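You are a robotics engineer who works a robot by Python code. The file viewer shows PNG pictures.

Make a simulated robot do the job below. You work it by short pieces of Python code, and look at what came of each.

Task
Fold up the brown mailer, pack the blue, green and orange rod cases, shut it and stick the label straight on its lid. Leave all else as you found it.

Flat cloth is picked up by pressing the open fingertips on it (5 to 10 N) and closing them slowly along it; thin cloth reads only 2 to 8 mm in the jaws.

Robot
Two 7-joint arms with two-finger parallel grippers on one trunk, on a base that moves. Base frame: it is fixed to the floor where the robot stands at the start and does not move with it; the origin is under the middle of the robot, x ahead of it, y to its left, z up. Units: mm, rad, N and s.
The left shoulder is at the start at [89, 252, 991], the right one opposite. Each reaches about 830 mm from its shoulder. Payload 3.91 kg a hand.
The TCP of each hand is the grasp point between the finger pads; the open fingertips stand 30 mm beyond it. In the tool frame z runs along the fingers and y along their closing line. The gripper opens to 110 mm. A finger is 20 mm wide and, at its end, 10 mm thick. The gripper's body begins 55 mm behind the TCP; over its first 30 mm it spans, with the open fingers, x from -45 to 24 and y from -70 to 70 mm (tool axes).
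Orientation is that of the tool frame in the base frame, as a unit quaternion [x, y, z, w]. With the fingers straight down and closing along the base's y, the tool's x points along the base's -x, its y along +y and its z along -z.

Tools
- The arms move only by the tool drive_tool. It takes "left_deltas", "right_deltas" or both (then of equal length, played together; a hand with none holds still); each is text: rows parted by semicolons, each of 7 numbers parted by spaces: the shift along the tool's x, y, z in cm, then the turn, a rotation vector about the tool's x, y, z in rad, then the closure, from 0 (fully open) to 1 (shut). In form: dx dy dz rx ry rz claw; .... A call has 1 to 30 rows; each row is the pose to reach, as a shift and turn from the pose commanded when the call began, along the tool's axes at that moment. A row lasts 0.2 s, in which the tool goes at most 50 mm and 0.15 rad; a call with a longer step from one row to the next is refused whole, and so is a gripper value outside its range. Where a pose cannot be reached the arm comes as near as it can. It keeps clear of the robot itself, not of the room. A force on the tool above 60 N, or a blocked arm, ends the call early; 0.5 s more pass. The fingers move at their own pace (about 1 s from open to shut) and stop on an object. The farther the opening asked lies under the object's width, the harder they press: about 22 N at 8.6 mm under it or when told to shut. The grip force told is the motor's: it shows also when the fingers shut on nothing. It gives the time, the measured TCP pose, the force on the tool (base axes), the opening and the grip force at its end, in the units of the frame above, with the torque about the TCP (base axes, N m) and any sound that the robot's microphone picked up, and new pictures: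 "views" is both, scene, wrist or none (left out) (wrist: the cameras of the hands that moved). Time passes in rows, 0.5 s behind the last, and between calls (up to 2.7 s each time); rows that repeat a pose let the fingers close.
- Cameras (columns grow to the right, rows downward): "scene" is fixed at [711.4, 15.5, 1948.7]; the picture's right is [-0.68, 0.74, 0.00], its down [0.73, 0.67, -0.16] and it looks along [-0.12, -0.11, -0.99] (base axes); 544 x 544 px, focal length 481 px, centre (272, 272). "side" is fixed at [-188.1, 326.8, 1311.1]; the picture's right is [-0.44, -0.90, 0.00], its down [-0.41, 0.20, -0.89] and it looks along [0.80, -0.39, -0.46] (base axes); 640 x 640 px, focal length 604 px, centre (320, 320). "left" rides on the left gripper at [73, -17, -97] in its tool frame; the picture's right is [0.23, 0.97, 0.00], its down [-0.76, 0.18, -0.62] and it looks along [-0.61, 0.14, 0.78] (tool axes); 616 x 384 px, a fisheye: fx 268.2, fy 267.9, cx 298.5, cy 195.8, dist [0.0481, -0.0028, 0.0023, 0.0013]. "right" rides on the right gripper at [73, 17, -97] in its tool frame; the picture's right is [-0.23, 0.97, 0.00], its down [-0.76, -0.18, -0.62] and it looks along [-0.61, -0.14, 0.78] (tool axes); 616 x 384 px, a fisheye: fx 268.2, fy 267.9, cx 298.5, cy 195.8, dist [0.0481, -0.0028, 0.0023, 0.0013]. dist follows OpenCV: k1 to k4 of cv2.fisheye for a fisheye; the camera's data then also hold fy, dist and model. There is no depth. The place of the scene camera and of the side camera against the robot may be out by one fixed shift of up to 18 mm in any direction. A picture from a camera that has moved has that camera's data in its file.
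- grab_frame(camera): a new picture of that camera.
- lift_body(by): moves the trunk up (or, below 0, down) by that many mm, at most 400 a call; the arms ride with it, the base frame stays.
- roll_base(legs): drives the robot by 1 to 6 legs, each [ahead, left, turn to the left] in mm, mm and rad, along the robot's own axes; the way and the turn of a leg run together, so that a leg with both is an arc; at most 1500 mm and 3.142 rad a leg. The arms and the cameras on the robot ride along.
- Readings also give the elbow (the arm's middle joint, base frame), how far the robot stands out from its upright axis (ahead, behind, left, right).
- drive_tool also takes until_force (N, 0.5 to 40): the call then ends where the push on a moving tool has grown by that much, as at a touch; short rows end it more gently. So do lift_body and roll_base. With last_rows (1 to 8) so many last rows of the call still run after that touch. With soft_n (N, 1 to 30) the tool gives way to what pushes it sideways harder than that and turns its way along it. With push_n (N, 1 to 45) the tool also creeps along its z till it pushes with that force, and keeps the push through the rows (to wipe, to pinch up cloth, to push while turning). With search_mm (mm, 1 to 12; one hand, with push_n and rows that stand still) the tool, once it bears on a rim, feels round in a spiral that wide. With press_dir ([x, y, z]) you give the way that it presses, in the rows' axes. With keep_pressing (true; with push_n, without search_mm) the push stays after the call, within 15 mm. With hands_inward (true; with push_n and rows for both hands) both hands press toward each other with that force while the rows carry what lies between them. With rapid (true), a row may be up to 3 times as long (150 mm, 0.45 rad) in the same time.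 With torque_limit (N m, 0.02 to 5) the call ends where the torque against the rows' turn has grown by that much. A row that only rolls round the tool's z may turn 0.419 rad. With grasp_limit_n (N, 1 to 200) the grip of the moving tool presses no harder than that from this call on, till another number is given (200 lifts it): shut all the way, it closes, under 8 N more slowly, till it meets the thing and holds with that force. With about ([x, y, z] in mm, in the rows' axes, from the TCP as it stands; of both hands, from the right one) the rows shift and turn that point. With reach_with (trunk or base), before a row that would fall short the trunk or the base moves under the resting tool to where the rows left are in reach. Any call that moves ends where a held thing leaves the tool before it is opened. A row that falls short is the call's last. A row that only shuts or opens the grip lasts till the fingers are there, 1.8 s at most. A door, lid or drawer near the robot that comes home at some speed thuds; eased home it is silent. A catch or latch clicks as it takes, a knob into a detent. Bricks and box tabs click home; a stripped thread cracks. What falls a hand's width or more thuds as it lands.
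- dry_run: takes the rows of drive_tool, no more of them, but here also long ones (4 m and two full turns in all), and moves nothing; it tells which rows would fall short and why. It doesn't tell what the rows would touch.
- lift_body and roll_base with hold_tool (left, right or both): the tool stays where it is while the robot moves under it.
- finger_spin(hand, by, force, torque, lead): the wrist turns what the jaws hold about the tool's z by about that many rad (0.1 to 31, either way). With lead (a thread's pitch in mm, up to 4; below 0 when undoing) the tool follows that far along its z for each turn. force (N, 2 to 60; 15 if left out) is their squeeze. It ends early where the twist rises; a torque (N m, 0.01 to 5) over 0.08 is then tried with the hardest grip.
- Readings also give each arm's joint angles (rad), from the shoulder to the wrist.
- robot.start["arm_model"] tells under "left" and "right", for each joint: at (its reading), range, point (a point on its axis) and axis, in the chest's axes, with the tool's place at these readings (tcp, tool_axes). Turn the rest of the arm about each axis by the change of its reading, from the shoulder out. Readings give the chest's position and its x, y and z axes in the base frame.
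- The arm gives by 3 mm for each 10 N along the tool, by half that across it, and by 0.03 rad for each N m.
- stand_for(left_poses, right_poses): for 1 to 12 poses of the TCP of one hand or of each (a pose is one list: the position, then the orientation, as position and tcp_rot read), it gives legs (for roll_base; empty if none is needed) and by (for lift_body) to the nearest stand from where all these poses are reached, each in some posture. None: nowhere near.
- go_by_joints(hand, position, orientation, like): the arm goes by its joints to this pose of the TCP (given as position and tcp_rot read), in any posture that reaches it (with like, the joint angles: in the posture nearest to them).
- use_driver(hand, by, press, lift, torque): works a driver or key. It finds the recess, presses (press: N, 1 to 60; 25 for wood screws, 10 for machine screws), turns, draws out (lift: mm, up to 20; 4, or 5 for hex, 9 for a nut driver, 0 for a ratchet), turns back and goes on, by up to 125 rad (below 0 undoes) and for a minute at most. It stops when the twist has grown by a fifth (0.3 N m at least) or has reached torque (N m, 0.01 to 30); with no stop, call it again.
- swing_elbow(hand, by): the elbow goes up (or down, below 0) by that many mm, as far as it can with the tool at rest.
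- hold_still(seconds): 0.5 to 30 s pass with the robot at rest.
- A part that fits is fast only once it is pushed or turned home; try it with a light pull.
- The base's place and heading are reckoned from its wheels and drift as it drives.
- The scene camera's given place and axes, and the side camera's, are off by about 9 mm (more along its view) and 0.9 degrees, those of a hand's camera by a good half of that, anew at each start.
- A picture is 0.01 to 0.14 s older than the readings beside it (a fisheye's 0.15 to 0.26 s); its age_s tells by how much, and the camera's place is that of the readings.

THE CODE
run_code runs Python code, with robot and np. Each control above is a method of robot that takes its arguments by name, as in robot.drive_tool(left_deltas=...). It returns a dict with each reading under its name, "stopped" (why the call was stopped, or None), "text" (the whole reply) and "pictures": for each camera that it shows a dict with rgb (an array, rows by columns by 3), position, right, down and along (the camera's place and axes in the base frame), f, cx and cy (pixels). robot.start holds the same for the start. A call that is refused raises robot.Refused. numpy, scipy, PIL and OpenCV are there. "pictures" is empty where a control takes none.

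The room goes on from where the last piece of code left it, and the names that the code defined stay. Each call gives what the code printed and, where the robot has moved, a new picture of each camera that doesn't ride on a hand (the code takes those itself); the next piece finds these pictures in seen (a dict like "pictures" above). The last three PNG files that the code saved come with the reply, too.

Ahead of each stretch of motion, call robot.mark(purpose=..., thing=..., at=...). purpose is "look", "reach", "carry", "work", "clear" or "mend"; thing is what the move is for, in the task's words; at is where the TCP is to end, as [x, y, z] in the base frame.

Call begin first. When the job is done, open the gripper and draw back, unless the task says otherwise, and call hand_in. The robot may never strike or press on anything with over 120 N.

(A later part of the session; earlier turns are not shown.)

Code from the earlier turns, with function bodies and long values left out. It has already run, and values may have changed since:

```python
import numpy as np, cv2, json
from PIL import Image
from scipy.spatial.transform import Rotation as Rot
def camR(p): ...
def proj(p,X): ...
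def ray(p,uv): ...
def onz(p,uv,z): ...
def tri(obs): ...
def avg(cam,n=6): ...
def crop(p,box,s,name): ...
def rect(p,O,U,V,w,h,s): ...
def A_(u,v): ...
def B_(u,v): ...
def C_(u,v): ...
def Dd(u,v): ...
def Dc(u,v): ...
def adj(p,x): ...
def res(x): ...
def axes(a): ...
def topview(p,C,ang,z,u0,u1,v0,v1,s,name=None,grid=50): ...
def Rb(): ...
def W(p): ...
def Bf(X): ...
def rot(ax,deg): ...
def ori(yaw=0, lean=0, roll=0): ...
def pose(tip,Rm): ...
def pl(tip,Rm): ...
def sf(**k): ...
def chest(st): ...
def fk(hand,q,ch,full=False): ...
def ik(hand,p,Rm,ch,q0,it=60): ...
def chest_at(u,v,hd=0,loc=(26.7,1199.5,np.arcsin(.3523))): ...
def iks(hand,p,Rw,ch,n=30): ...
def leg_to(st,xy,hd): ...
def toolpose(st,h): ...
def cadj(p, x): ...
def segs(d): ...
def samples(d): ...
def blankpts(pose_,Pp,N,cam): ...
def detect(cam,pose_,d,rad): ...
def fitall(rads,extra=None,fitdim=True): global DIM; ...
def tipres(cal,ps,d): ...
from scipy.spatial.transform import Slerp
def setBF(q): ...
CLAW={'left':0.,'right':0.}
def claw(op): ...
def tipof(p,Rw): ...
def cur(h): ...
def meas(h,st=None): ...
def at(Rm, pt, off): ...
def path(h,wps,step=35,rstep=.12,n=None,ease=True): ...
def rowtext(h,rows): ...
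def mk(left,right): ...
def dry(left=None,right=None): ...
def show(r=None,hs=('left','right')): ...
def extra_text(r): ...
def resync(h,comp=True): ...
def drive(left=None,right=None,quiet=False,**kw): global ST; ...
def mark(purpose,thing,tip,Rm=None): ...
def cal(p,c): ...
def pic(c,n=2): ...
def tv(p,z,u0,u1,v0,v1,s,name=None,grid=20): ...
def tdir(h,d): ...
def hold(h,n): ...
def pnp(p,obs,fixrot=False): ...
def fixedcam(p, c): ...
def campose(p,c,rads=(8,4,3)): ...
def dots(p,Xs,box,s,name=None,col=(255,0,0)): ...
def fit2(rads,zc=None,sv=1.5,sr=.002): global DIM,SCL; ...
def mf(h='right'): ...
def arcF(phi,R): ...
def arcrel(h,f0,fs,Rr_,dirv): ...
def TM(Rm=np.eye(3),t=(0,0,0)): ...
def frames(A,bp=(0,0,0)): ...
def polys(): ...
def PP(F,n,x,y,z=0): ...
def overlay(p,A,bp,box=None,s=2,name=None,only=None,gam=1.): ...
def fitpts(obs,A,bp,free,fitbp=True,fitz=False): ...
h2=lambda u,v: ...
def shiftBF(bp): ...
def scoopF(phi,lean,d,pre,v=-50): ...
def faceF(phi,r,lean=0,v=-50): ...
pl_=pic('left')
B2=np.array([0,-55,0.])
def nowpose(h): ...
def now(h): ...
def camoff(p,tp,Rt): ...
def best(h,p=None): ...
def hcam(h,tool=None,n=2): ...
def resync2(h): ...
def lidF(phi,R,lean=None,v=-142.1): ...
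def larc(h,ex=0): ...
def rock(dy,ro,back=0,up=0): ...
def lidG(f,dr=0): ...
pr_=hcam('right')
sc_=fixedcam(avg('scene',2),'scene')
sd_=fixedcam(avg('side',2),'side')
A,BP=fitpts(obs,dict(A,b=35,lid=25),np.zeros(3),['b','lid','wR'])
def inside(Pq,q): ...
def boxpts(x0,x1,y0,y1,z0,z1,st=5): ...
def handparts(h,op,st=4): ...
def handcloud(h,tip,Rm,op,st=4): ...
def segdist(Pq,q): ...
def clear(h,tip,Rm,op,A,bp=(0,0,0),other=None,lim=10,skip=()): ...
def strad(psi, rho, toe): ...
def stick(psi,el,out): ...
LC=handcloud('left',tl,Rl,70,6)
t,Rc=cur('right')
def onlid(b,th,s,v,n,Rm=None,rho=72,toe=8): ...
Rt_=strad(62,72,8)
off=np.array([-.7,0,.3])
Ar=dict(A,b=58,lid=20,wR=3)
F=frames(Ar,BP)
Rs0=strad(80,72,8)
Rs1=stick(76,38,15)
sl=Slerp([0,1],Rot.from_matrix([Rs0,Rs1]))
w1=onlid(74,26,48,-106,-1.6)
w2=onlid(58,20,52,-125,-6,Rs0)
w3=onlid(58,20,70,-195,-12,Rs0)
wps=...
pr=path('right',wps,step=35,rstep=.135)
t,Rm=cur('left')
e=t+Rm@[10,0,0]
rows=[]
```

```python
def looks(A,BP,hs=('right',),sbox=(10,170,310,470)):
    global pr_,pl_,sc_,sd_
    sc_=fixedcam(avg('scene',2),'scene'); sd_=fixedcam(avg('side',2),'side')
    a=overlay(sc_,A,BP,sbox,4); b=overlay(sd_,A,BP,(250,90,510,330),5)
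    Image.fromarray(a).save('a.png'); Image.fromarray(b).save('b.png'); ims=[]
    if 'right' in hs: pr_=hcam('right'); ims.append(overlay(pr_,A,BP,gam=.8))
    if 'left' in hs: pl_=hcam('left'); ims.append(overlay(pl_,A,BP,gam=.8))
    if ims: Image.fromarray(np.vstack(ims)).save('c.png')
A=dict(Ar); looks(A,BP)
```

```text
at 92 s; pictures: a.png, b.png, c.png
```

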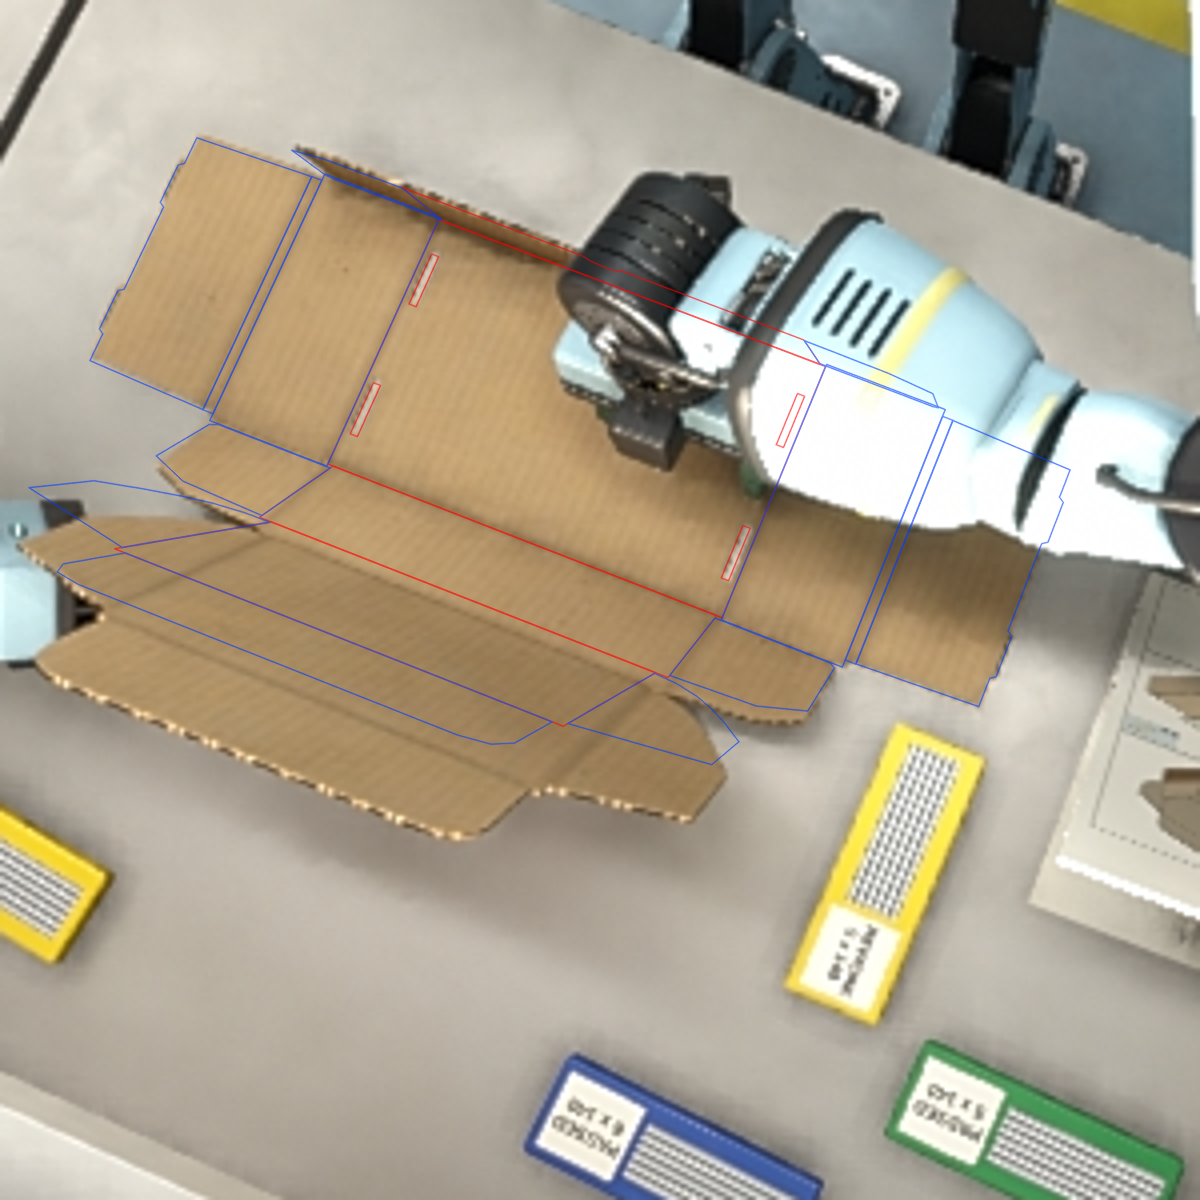

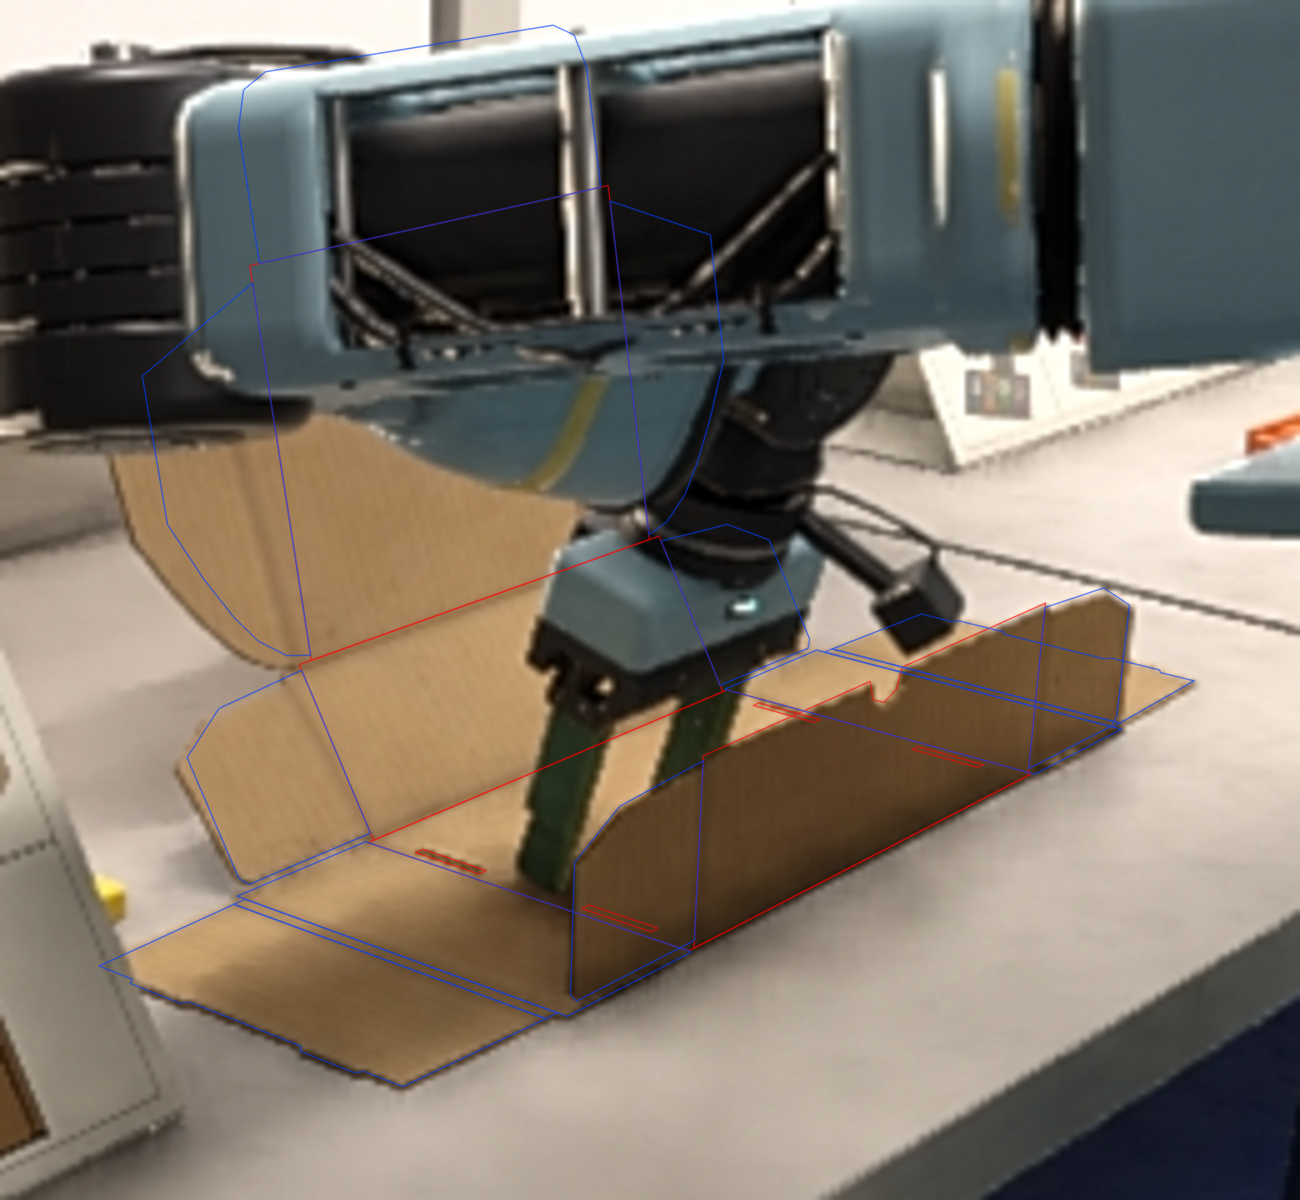

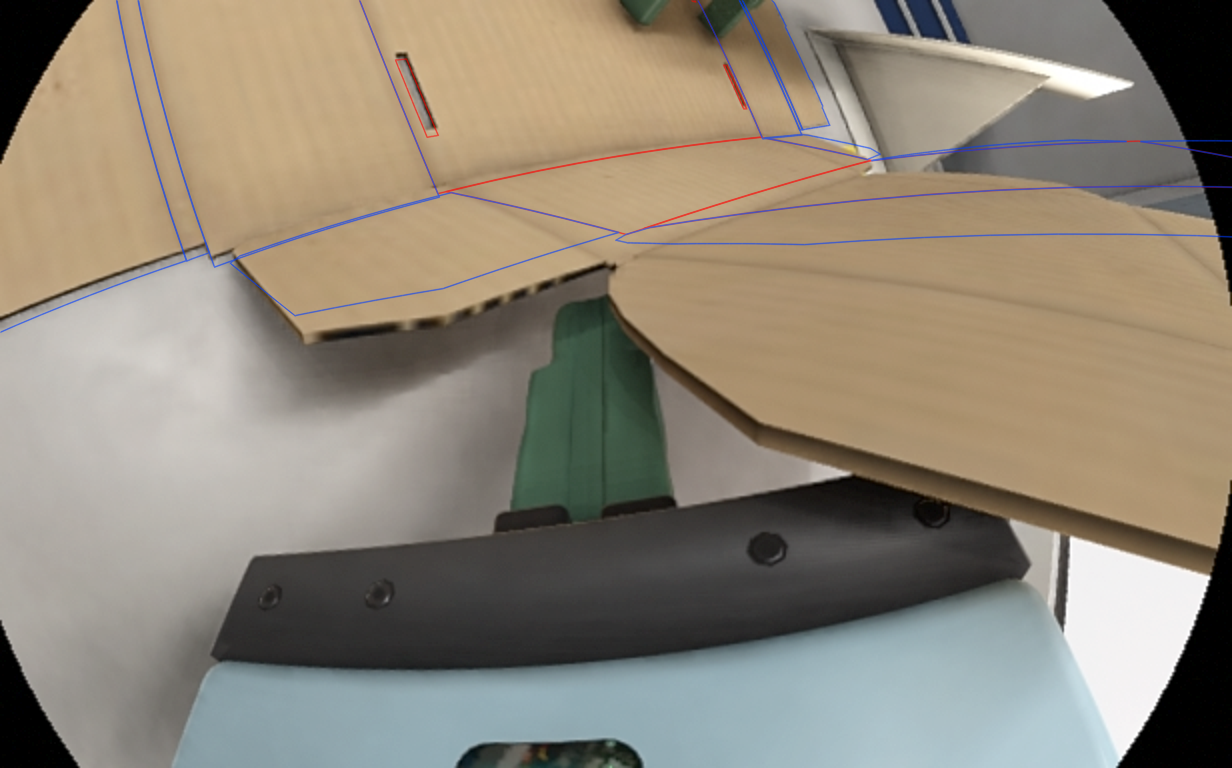

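```python
obs=[(pr_,'wR',(63.5,66),h2(757,424)),(pr_,'b',(73.3,-115),h2(612,266)),(pr_,'ebR',(72.5,55),h2(303,333)),(pr_,'base',(56,-113.4),h2(432,128)),(pr_,'base',(24.5,-113.4),h2(402,54)),(sc_,'lid',(148.8,110),(10+535/4,170+790/4)),(sc_,'wL',(63.5,-119.5),(10+692/4,170+820/4)),(sc_,'base',(40,113.4),(10+738/4,170+553/4)),(sc_,'base',(-40,-113.4),(10+424/4,170+280/4))]
A,BP=fitpts(obs,A,BP,['b','lid','wR'])
tl,Rl=meas('left'); LC=handcloud('left',tl,Rl,70,6)
def wallP(b,psi,v=-90,r_=60,n=-1.6):
    F=frames(dict(A,b=b),BP); Rm=stick(psi,38,15); return (at(Rm,PP(F,'b',r_,v,n),[10,0,0]),Rm,0)
seq=[(55,12,76,-105),(64,12,78,-95),(80,12,86,-90),(100,0,90,-90),(120,-22,90,-90),(135,-40,90,-90)]
for b,th,psi,v in seq: print(b,clear('right',*wallP(b,psi,v)[:2],0,dict(A,b=b,lid=th),BP,LC,lim=12), clear('left',tl,Rl,70,dict(A,b=b,lid=th),BP,lim=8,skip=('base','sL')))
```

```text
bp [-2.1  3.7 -1.8] dz -0.0 {'b': 47.5, 'lid': 22.5, 'wR': 2.4} res [ 0.4  0.   3.8  0.8 -2.8  1.   0.  -1.3  0.2 -2.   1.6  0.1 -0.2  0.3
  0.1  0.2  1.8 -0.9]
55 {'fin+/b': 0.0, 'fin+/lid': 0.0, 'fin+/ebR': 1.3, 'fin+/wR': 0.0, 'fin-/b': 0.2, 'fin-/lid': 6.9, 'fin-/ebR': 1.3, 'fin-/wR': 3.0, 'body/wR': 0.0} {'fin+/bench': 2.8, 'fin-/bench': 2.8}
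64 {'fin+/b': 0.0, 'fin+/lid': 0.2, 'fin+/ebR': 6.5, 'fin+/wR': 2.4, 'fin-/b': 0.2, 'fin-/lid': 2.8, 'fin-/ebR': 3.8, 'fin-/wR': 3.1, 'body/wR': 3.6} {'fin+/bench': 2.8, 'fin-/bench': 2.8}
80 {'fin+/b': 0.0, 'fin+/lid': 1.2, 'fin+/ebR': 10.2, 'fin+/wR': 5.4, 'fin-/b': 0.2, 'fin-/lid': 4.1, 'fin-/ebR': 5.6, 'fin-/wR': 5.4, 'cam/wR': 11.2} {'fin+/bench': 2.8, 'fin-/bench': 2.8}
100 {'fin+/b': 0.2, 'fin+/lid': 4.4, 'fin+/wR': 8.9, 'fin-/b': 0.0, 'fin-/lid': 7.8, 'fin-/ebR': 6.0, 'fin-/wR': 8.9, 'cam/wR': 7.2} {'fin+/bench': 2.8, 'fin-/bench': 2.8}
120 {'fin+/b': 0.2, 'fin+/lid': 7.1, 'fin-/b': 0.0, 'fin-/lid': 10.8, 'fin-/ebR': 5.8, 'cam/wR': 7.0} {'fin+/bench': 2.8, 'fin-/bench': 2.8}
135 {'fin+/b': 0.2, 'fin+/lid': 9.0, 'fin-/b': 0.0, 'fin-/lid': 11.9, 'fin-/ebR': 5.2, 'cam/wR': 7.7} {'fin+/bench': 2.8, 'fin-/bench': 2.8, 'motor/lid': 0.0, 'wrist/tf': 5.3}
at 92 s; pictures: none, as the robot has not moved
```

```python
wps=[wallP(50,76,-108,n=-4),wallP(62,78,-98),wallP(80,86,-92),wallP(100,90,-92),wallP(120,90,-92),wallP(135,90,-92)]
pr=path('right',wps,step=12,rstep=.1); pr+=[pr[-1]]*3; print(len(pr)); dry(right=pr)
mark('work','back wall of the brown mailer',*wps[-1][:2])
drive(right=pr); mf(); mf('left')
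looks(dict(A,b=135,lid=-40),BP)
```

```text
15
every row is in reach
  >> right joints allow a turn about the tool's z of: [2.967, -3.491]
L tip [-1.  71.4  4.5] cmd [ 1.3 71.  -6.6] dR [-0.1 -0.1 -0.3] F [-4.9  4.3 39.3] T [ 0.12 -0.01 -0.35] op 70.1 g 0.0 q [ 1.76  0.5  -1.79  2.13  1.01 -1.43  1.71]
R tip [ 47.2 -88.1  47.8] cmd [ 39.6 -87.3  42.3] dR [ 0.3 -0.7 -0.6] F [13.8 -1.   7.9] T [ 0.08 -0.16 -0.19] op 0.0 g 17.6 q [ 1.42  0.71 -1.29  1.58  2.09 -1.14  0.44]
mean F [12.56 -1.03  7.13]
mean F [-6.04  4.5  39.15]
at 95 s; pictures: scene, side, a.png, b.png, c.png
```

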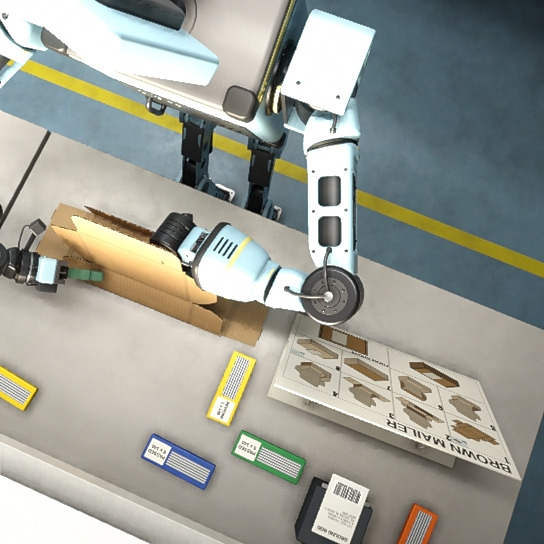

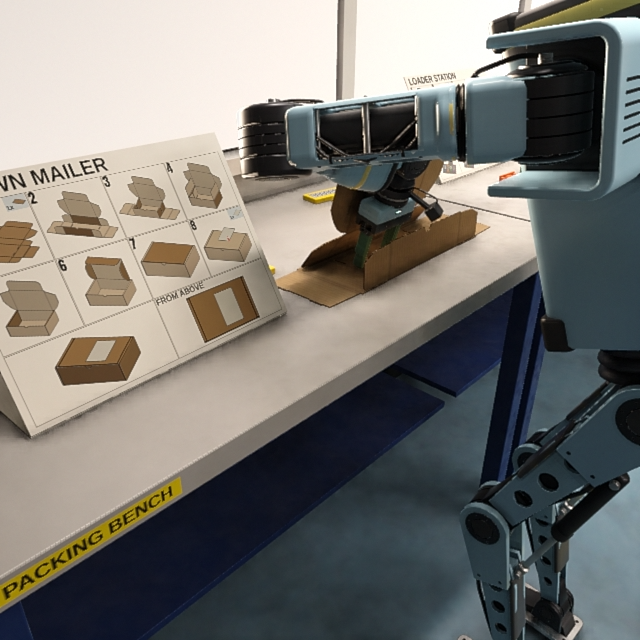

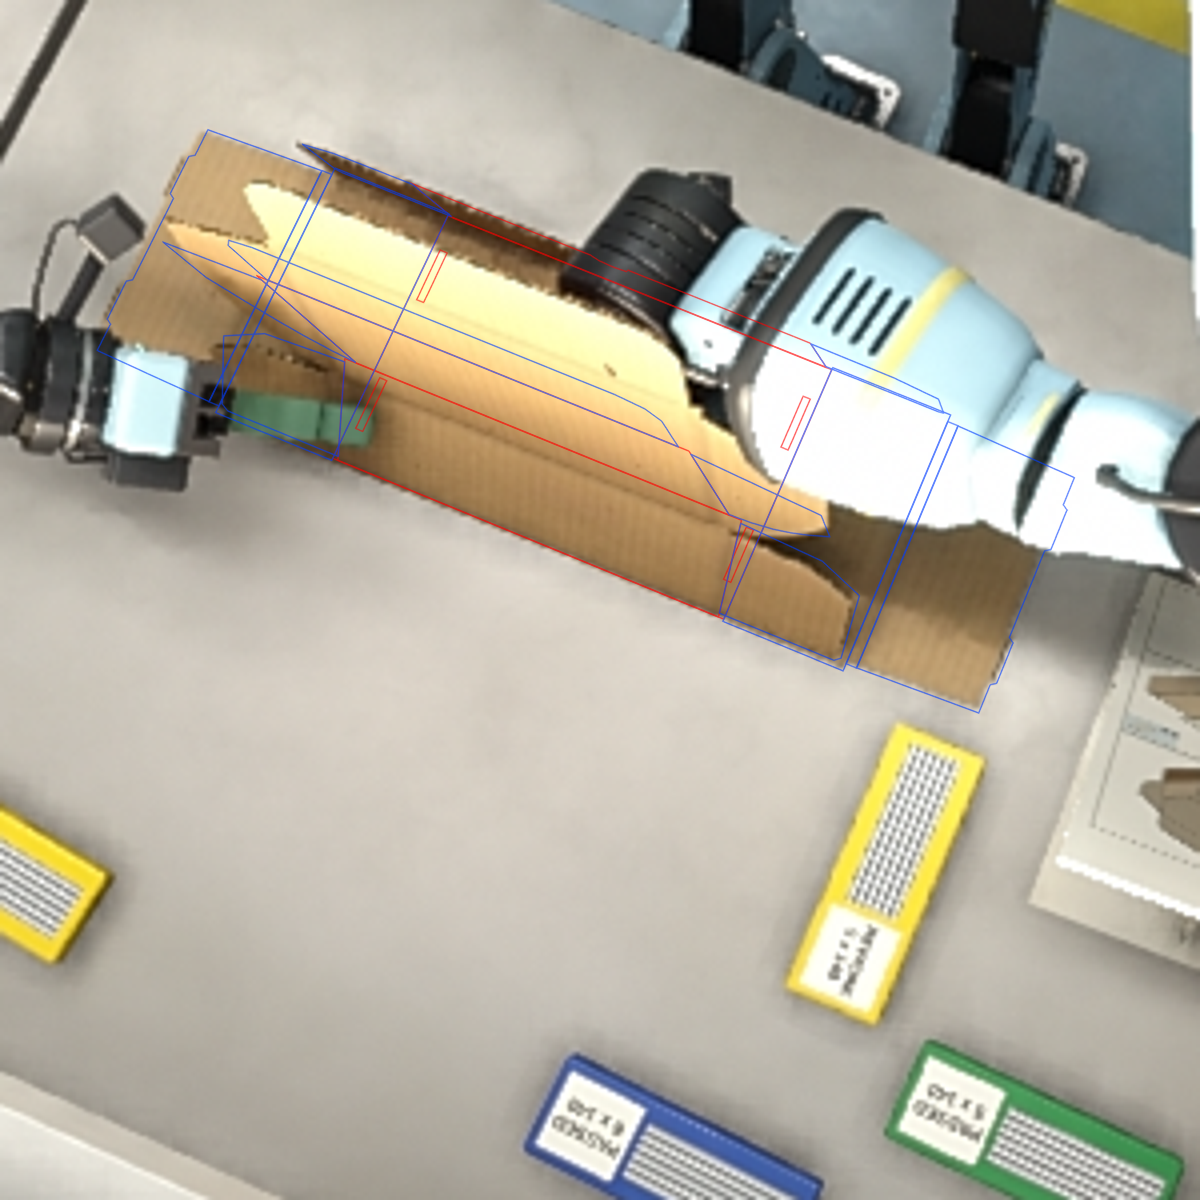

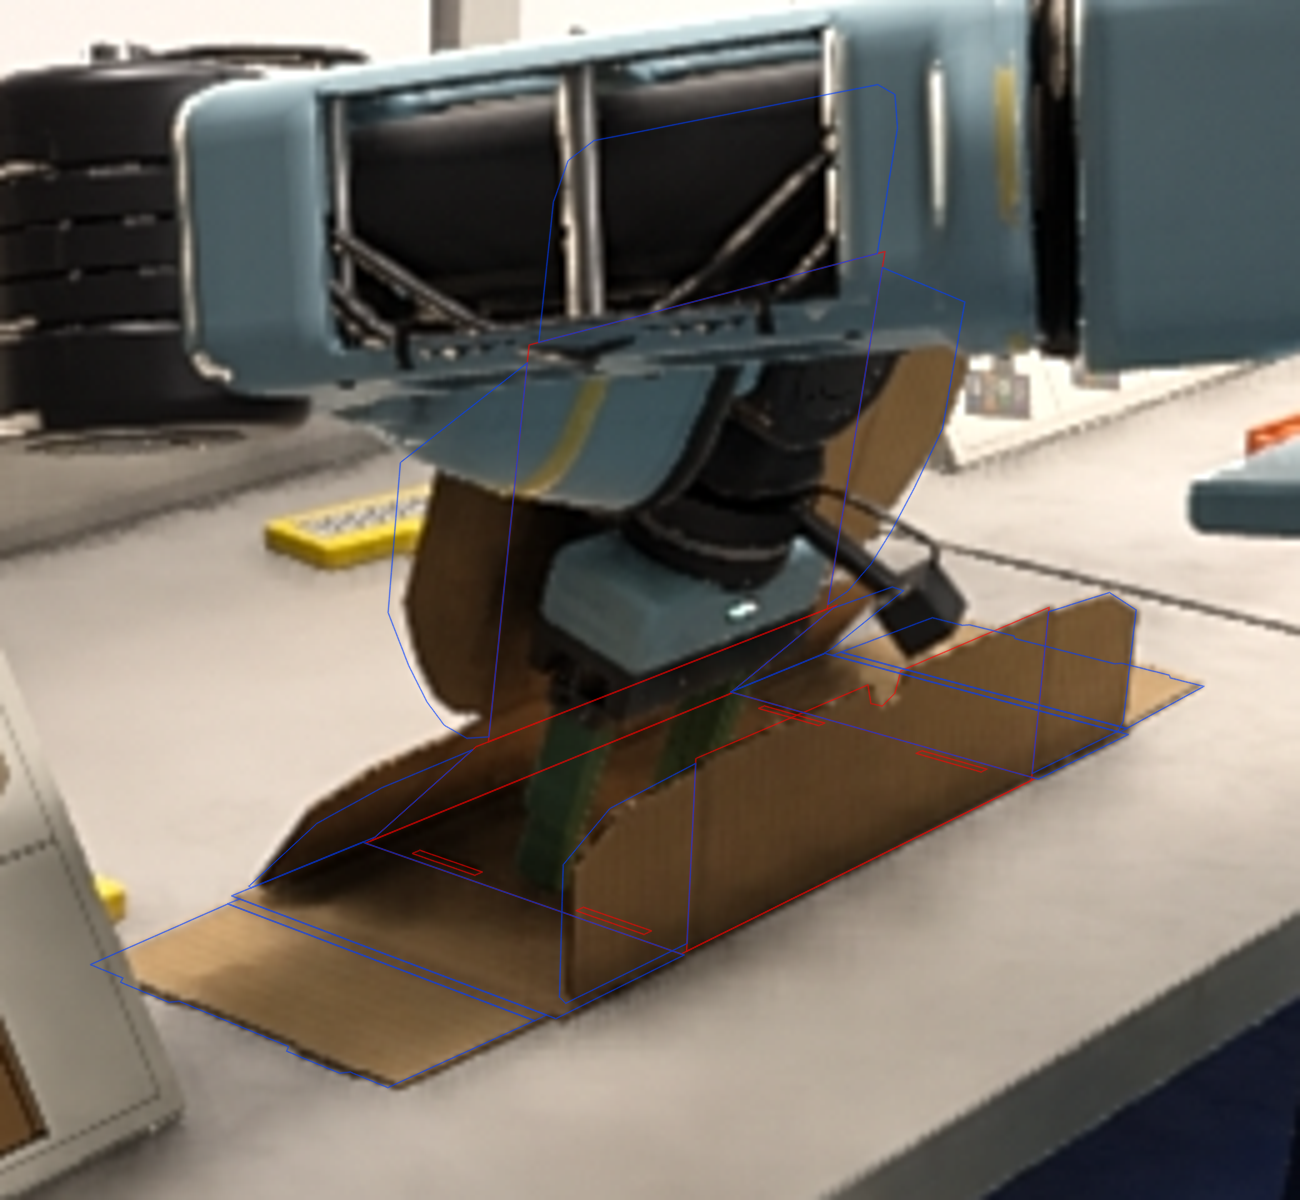

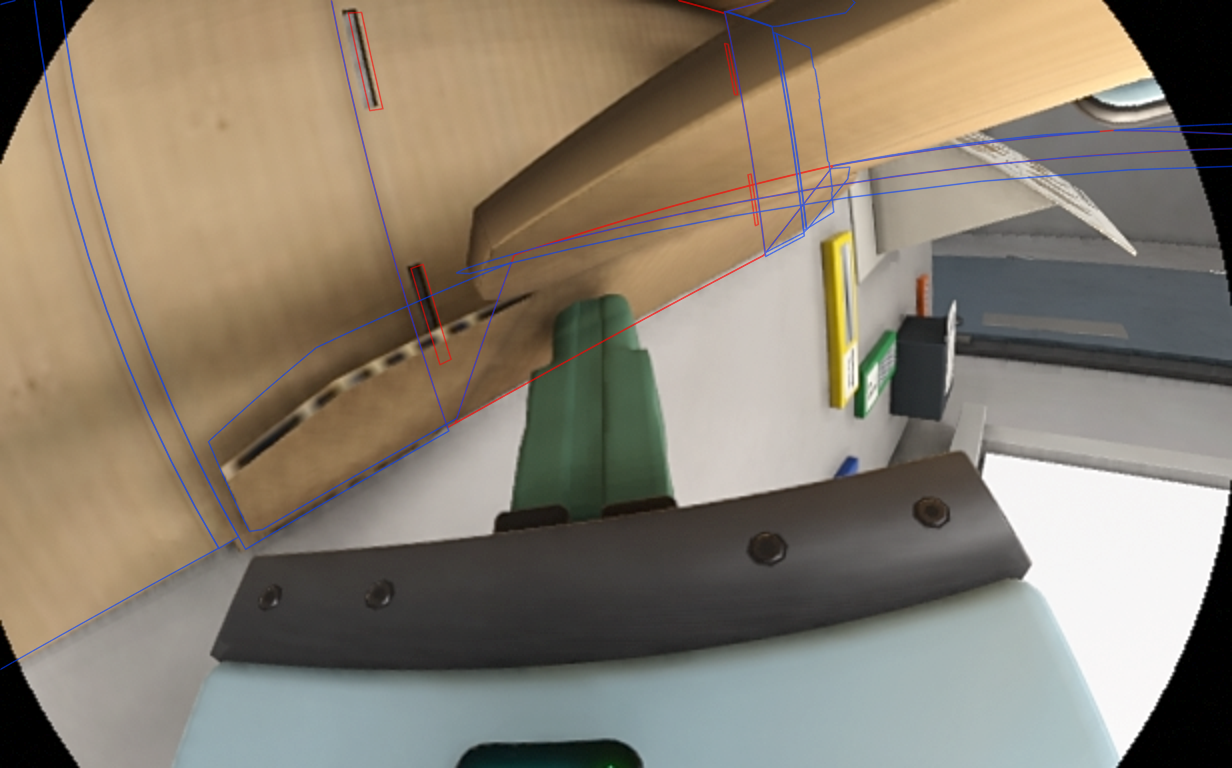

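```python
rows=[wallP(b,90,-92) for b in(139,143,147,147,147,147)]
drive(right=rows); mf(); mf('left')
looks(dict(A,b=135,lid=-32),BP)
```

```text
>> right joints allow a turn about the tool's z of: [2.967, -3.491]
L tip [-2.6 72.4  4. ] cmd [ 1.3 71.  -6.6] dR [-0.1 -0.9 -0.4] F [-2.9 -0.2 38.2] T [ 0.15 -0.3  -0.45] op 70.1 g 0.1 q [ 1.76  0.5  -1.79  2.14  1.   -1.44  1.72]
R tip [ 43.3 -79.3  55.7] cmd [ 31.4 -87.   32.7] dR [ 2.7 -1.2 -0.8] F [17.4 15.2 43.7] T [ 0.7  -0.05 -0.33] op 52.3 g 0.0 q [ 1.41  0.72 -1.29  1.61  2.12 -1.1   0.43]
mean F [16.61 14.94 43.12]
mean F [-2.79 -0.37 38.78]
at 100 s; pictures: scene, side, a.png, b.png, c.png
```

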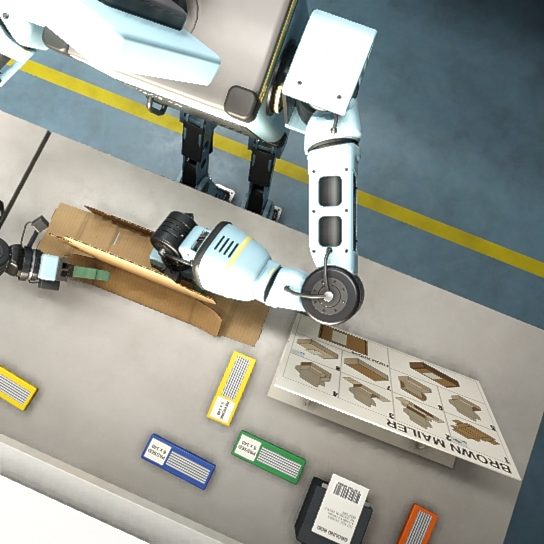

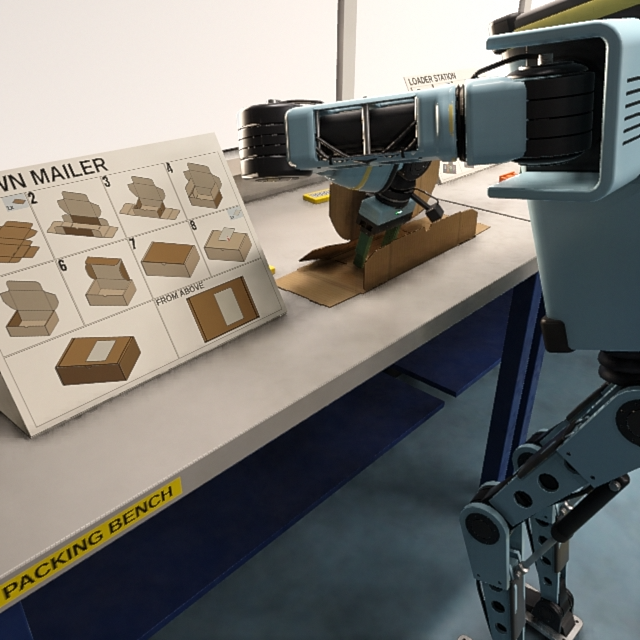

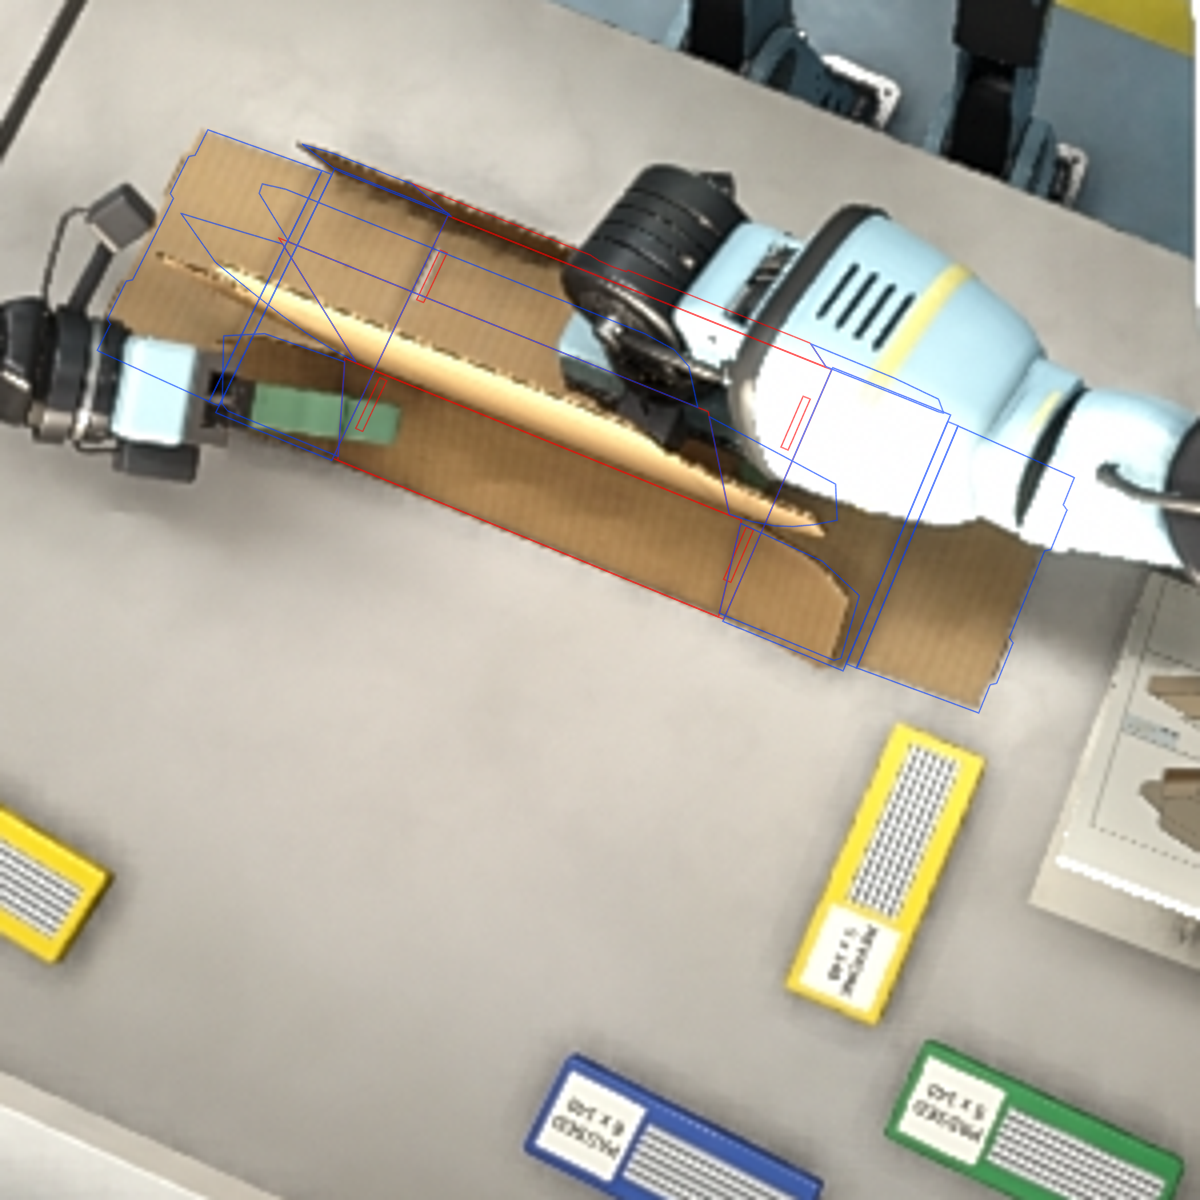

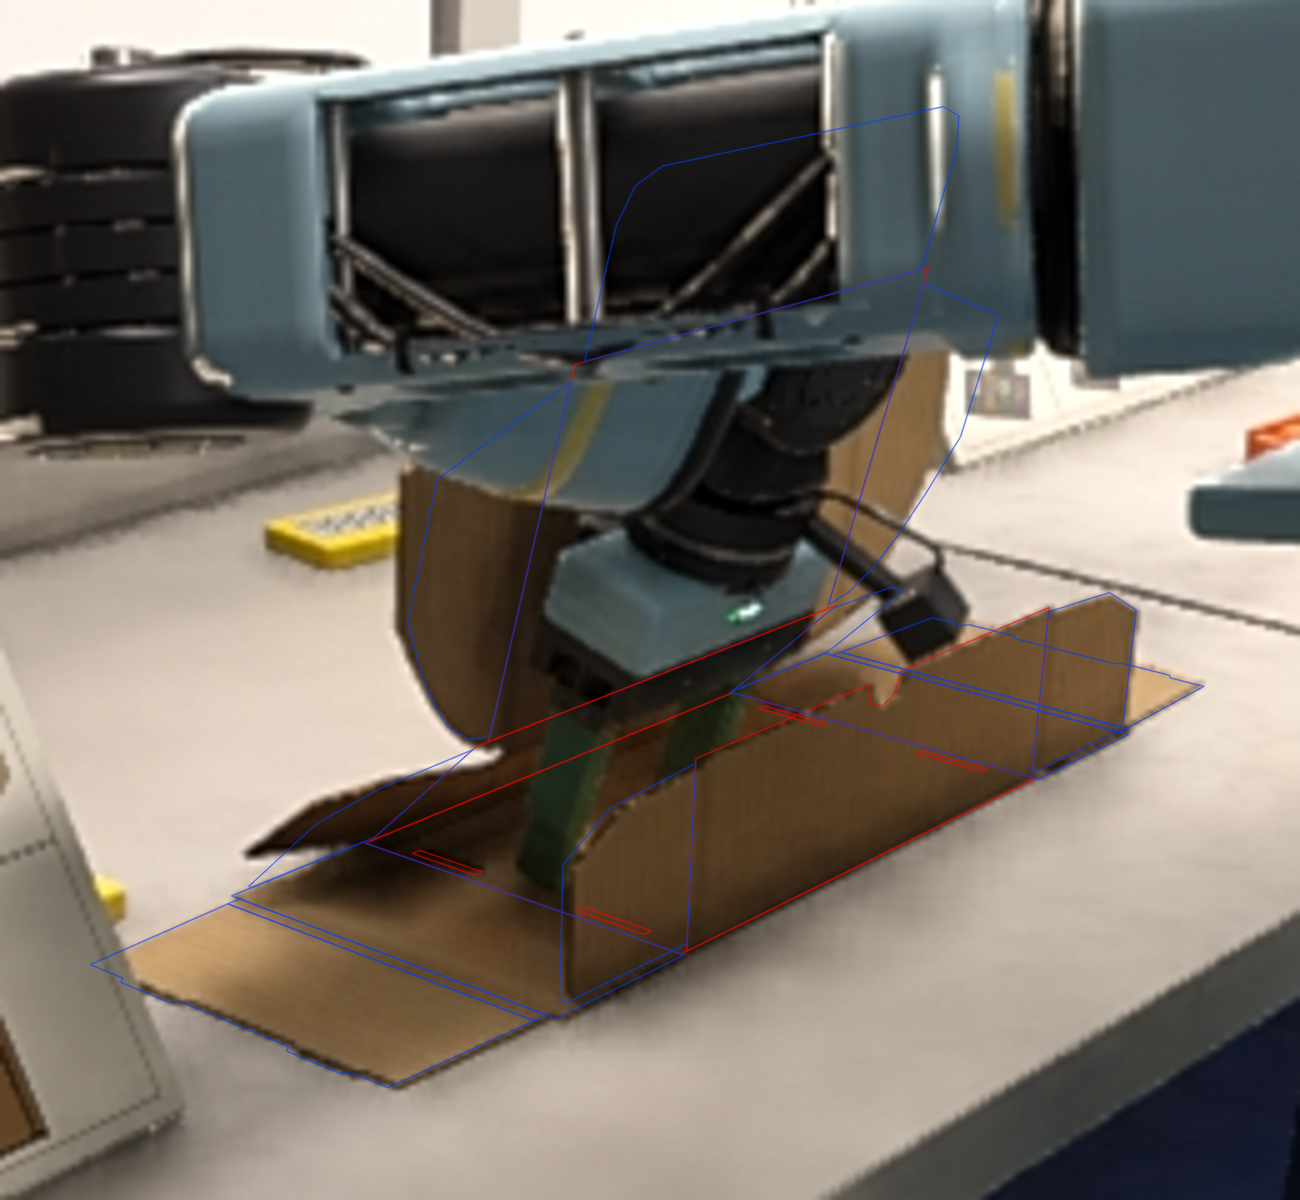

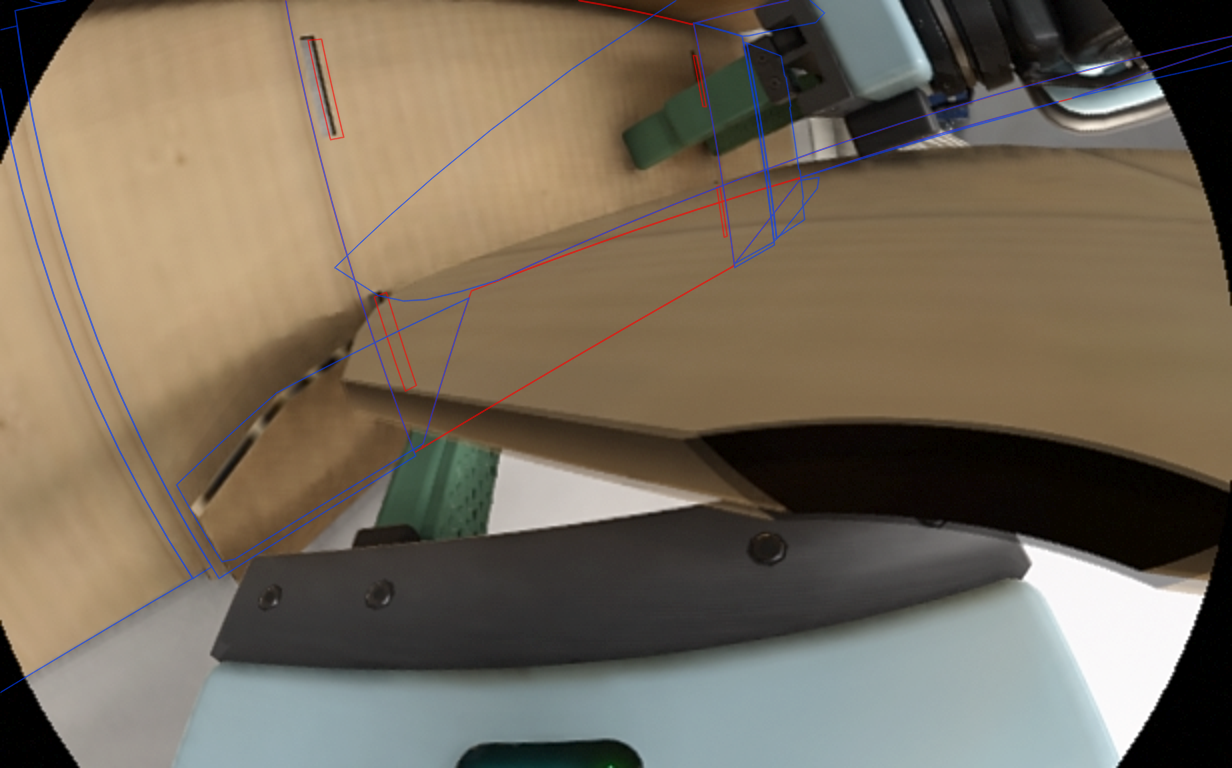

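```python
def shut(w,op=0): return (w[0],w[1],claw(op))
mark('mend','back wall of the brown mailer',*wallP(75,85,-110)[:2])
rows=[shut(wallP(b,psi,v)) for b,psi,v in((140,90,-92),(133,90,-92),(126,90,-92),(116,90,-93),(104,90,-95),(92,88,-98),(80,84,-103),(72,80,-108),(70,78,-112))]
drive(right=rows)
```

```text
>> right joints allow a turn about the tool's z of: [2.793, -3.491]
L tip [-2.8 72.1  3.9] cmd [ 1.3 71.  -6.6] dR [-0.  -0.2 -0.2] F [-4.1  2.2 39.3] T [ 0.15  0.14 -0.43] op 70.1 g 0.1 q [ 1.76  0.5  -1.79  2.13  1.01 -1.43  1.71]
R tip [ 103.2 -109.2   52. ] cmd [ 101.7 -109.3   52.6] dR [-0.2  0.2 -0. ] F [-0.4  0.5 -0.3] T [-0.01 -0.06 -0.02] op 0.1 g 17.3 q [ 1.51  0.52 -1.3   1.09  2.25 -1.46  0.36]
at 103 s; pictures: scene, side
```

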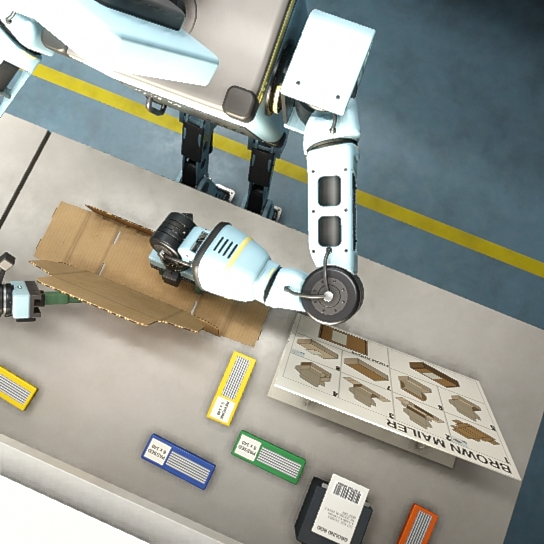

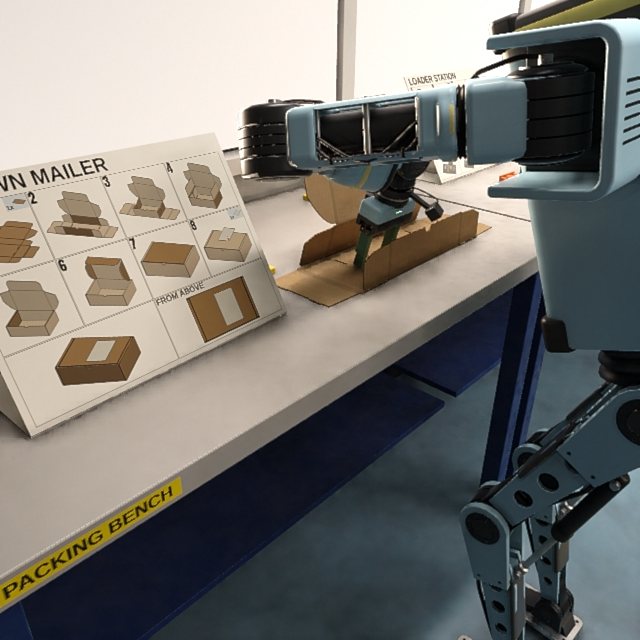

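```python
A=dict(A,b=90,lid=-10); looks(A,BP,('right','left'))
```

```text
at 103 s; pictures: a.png, b.png, c.png
```

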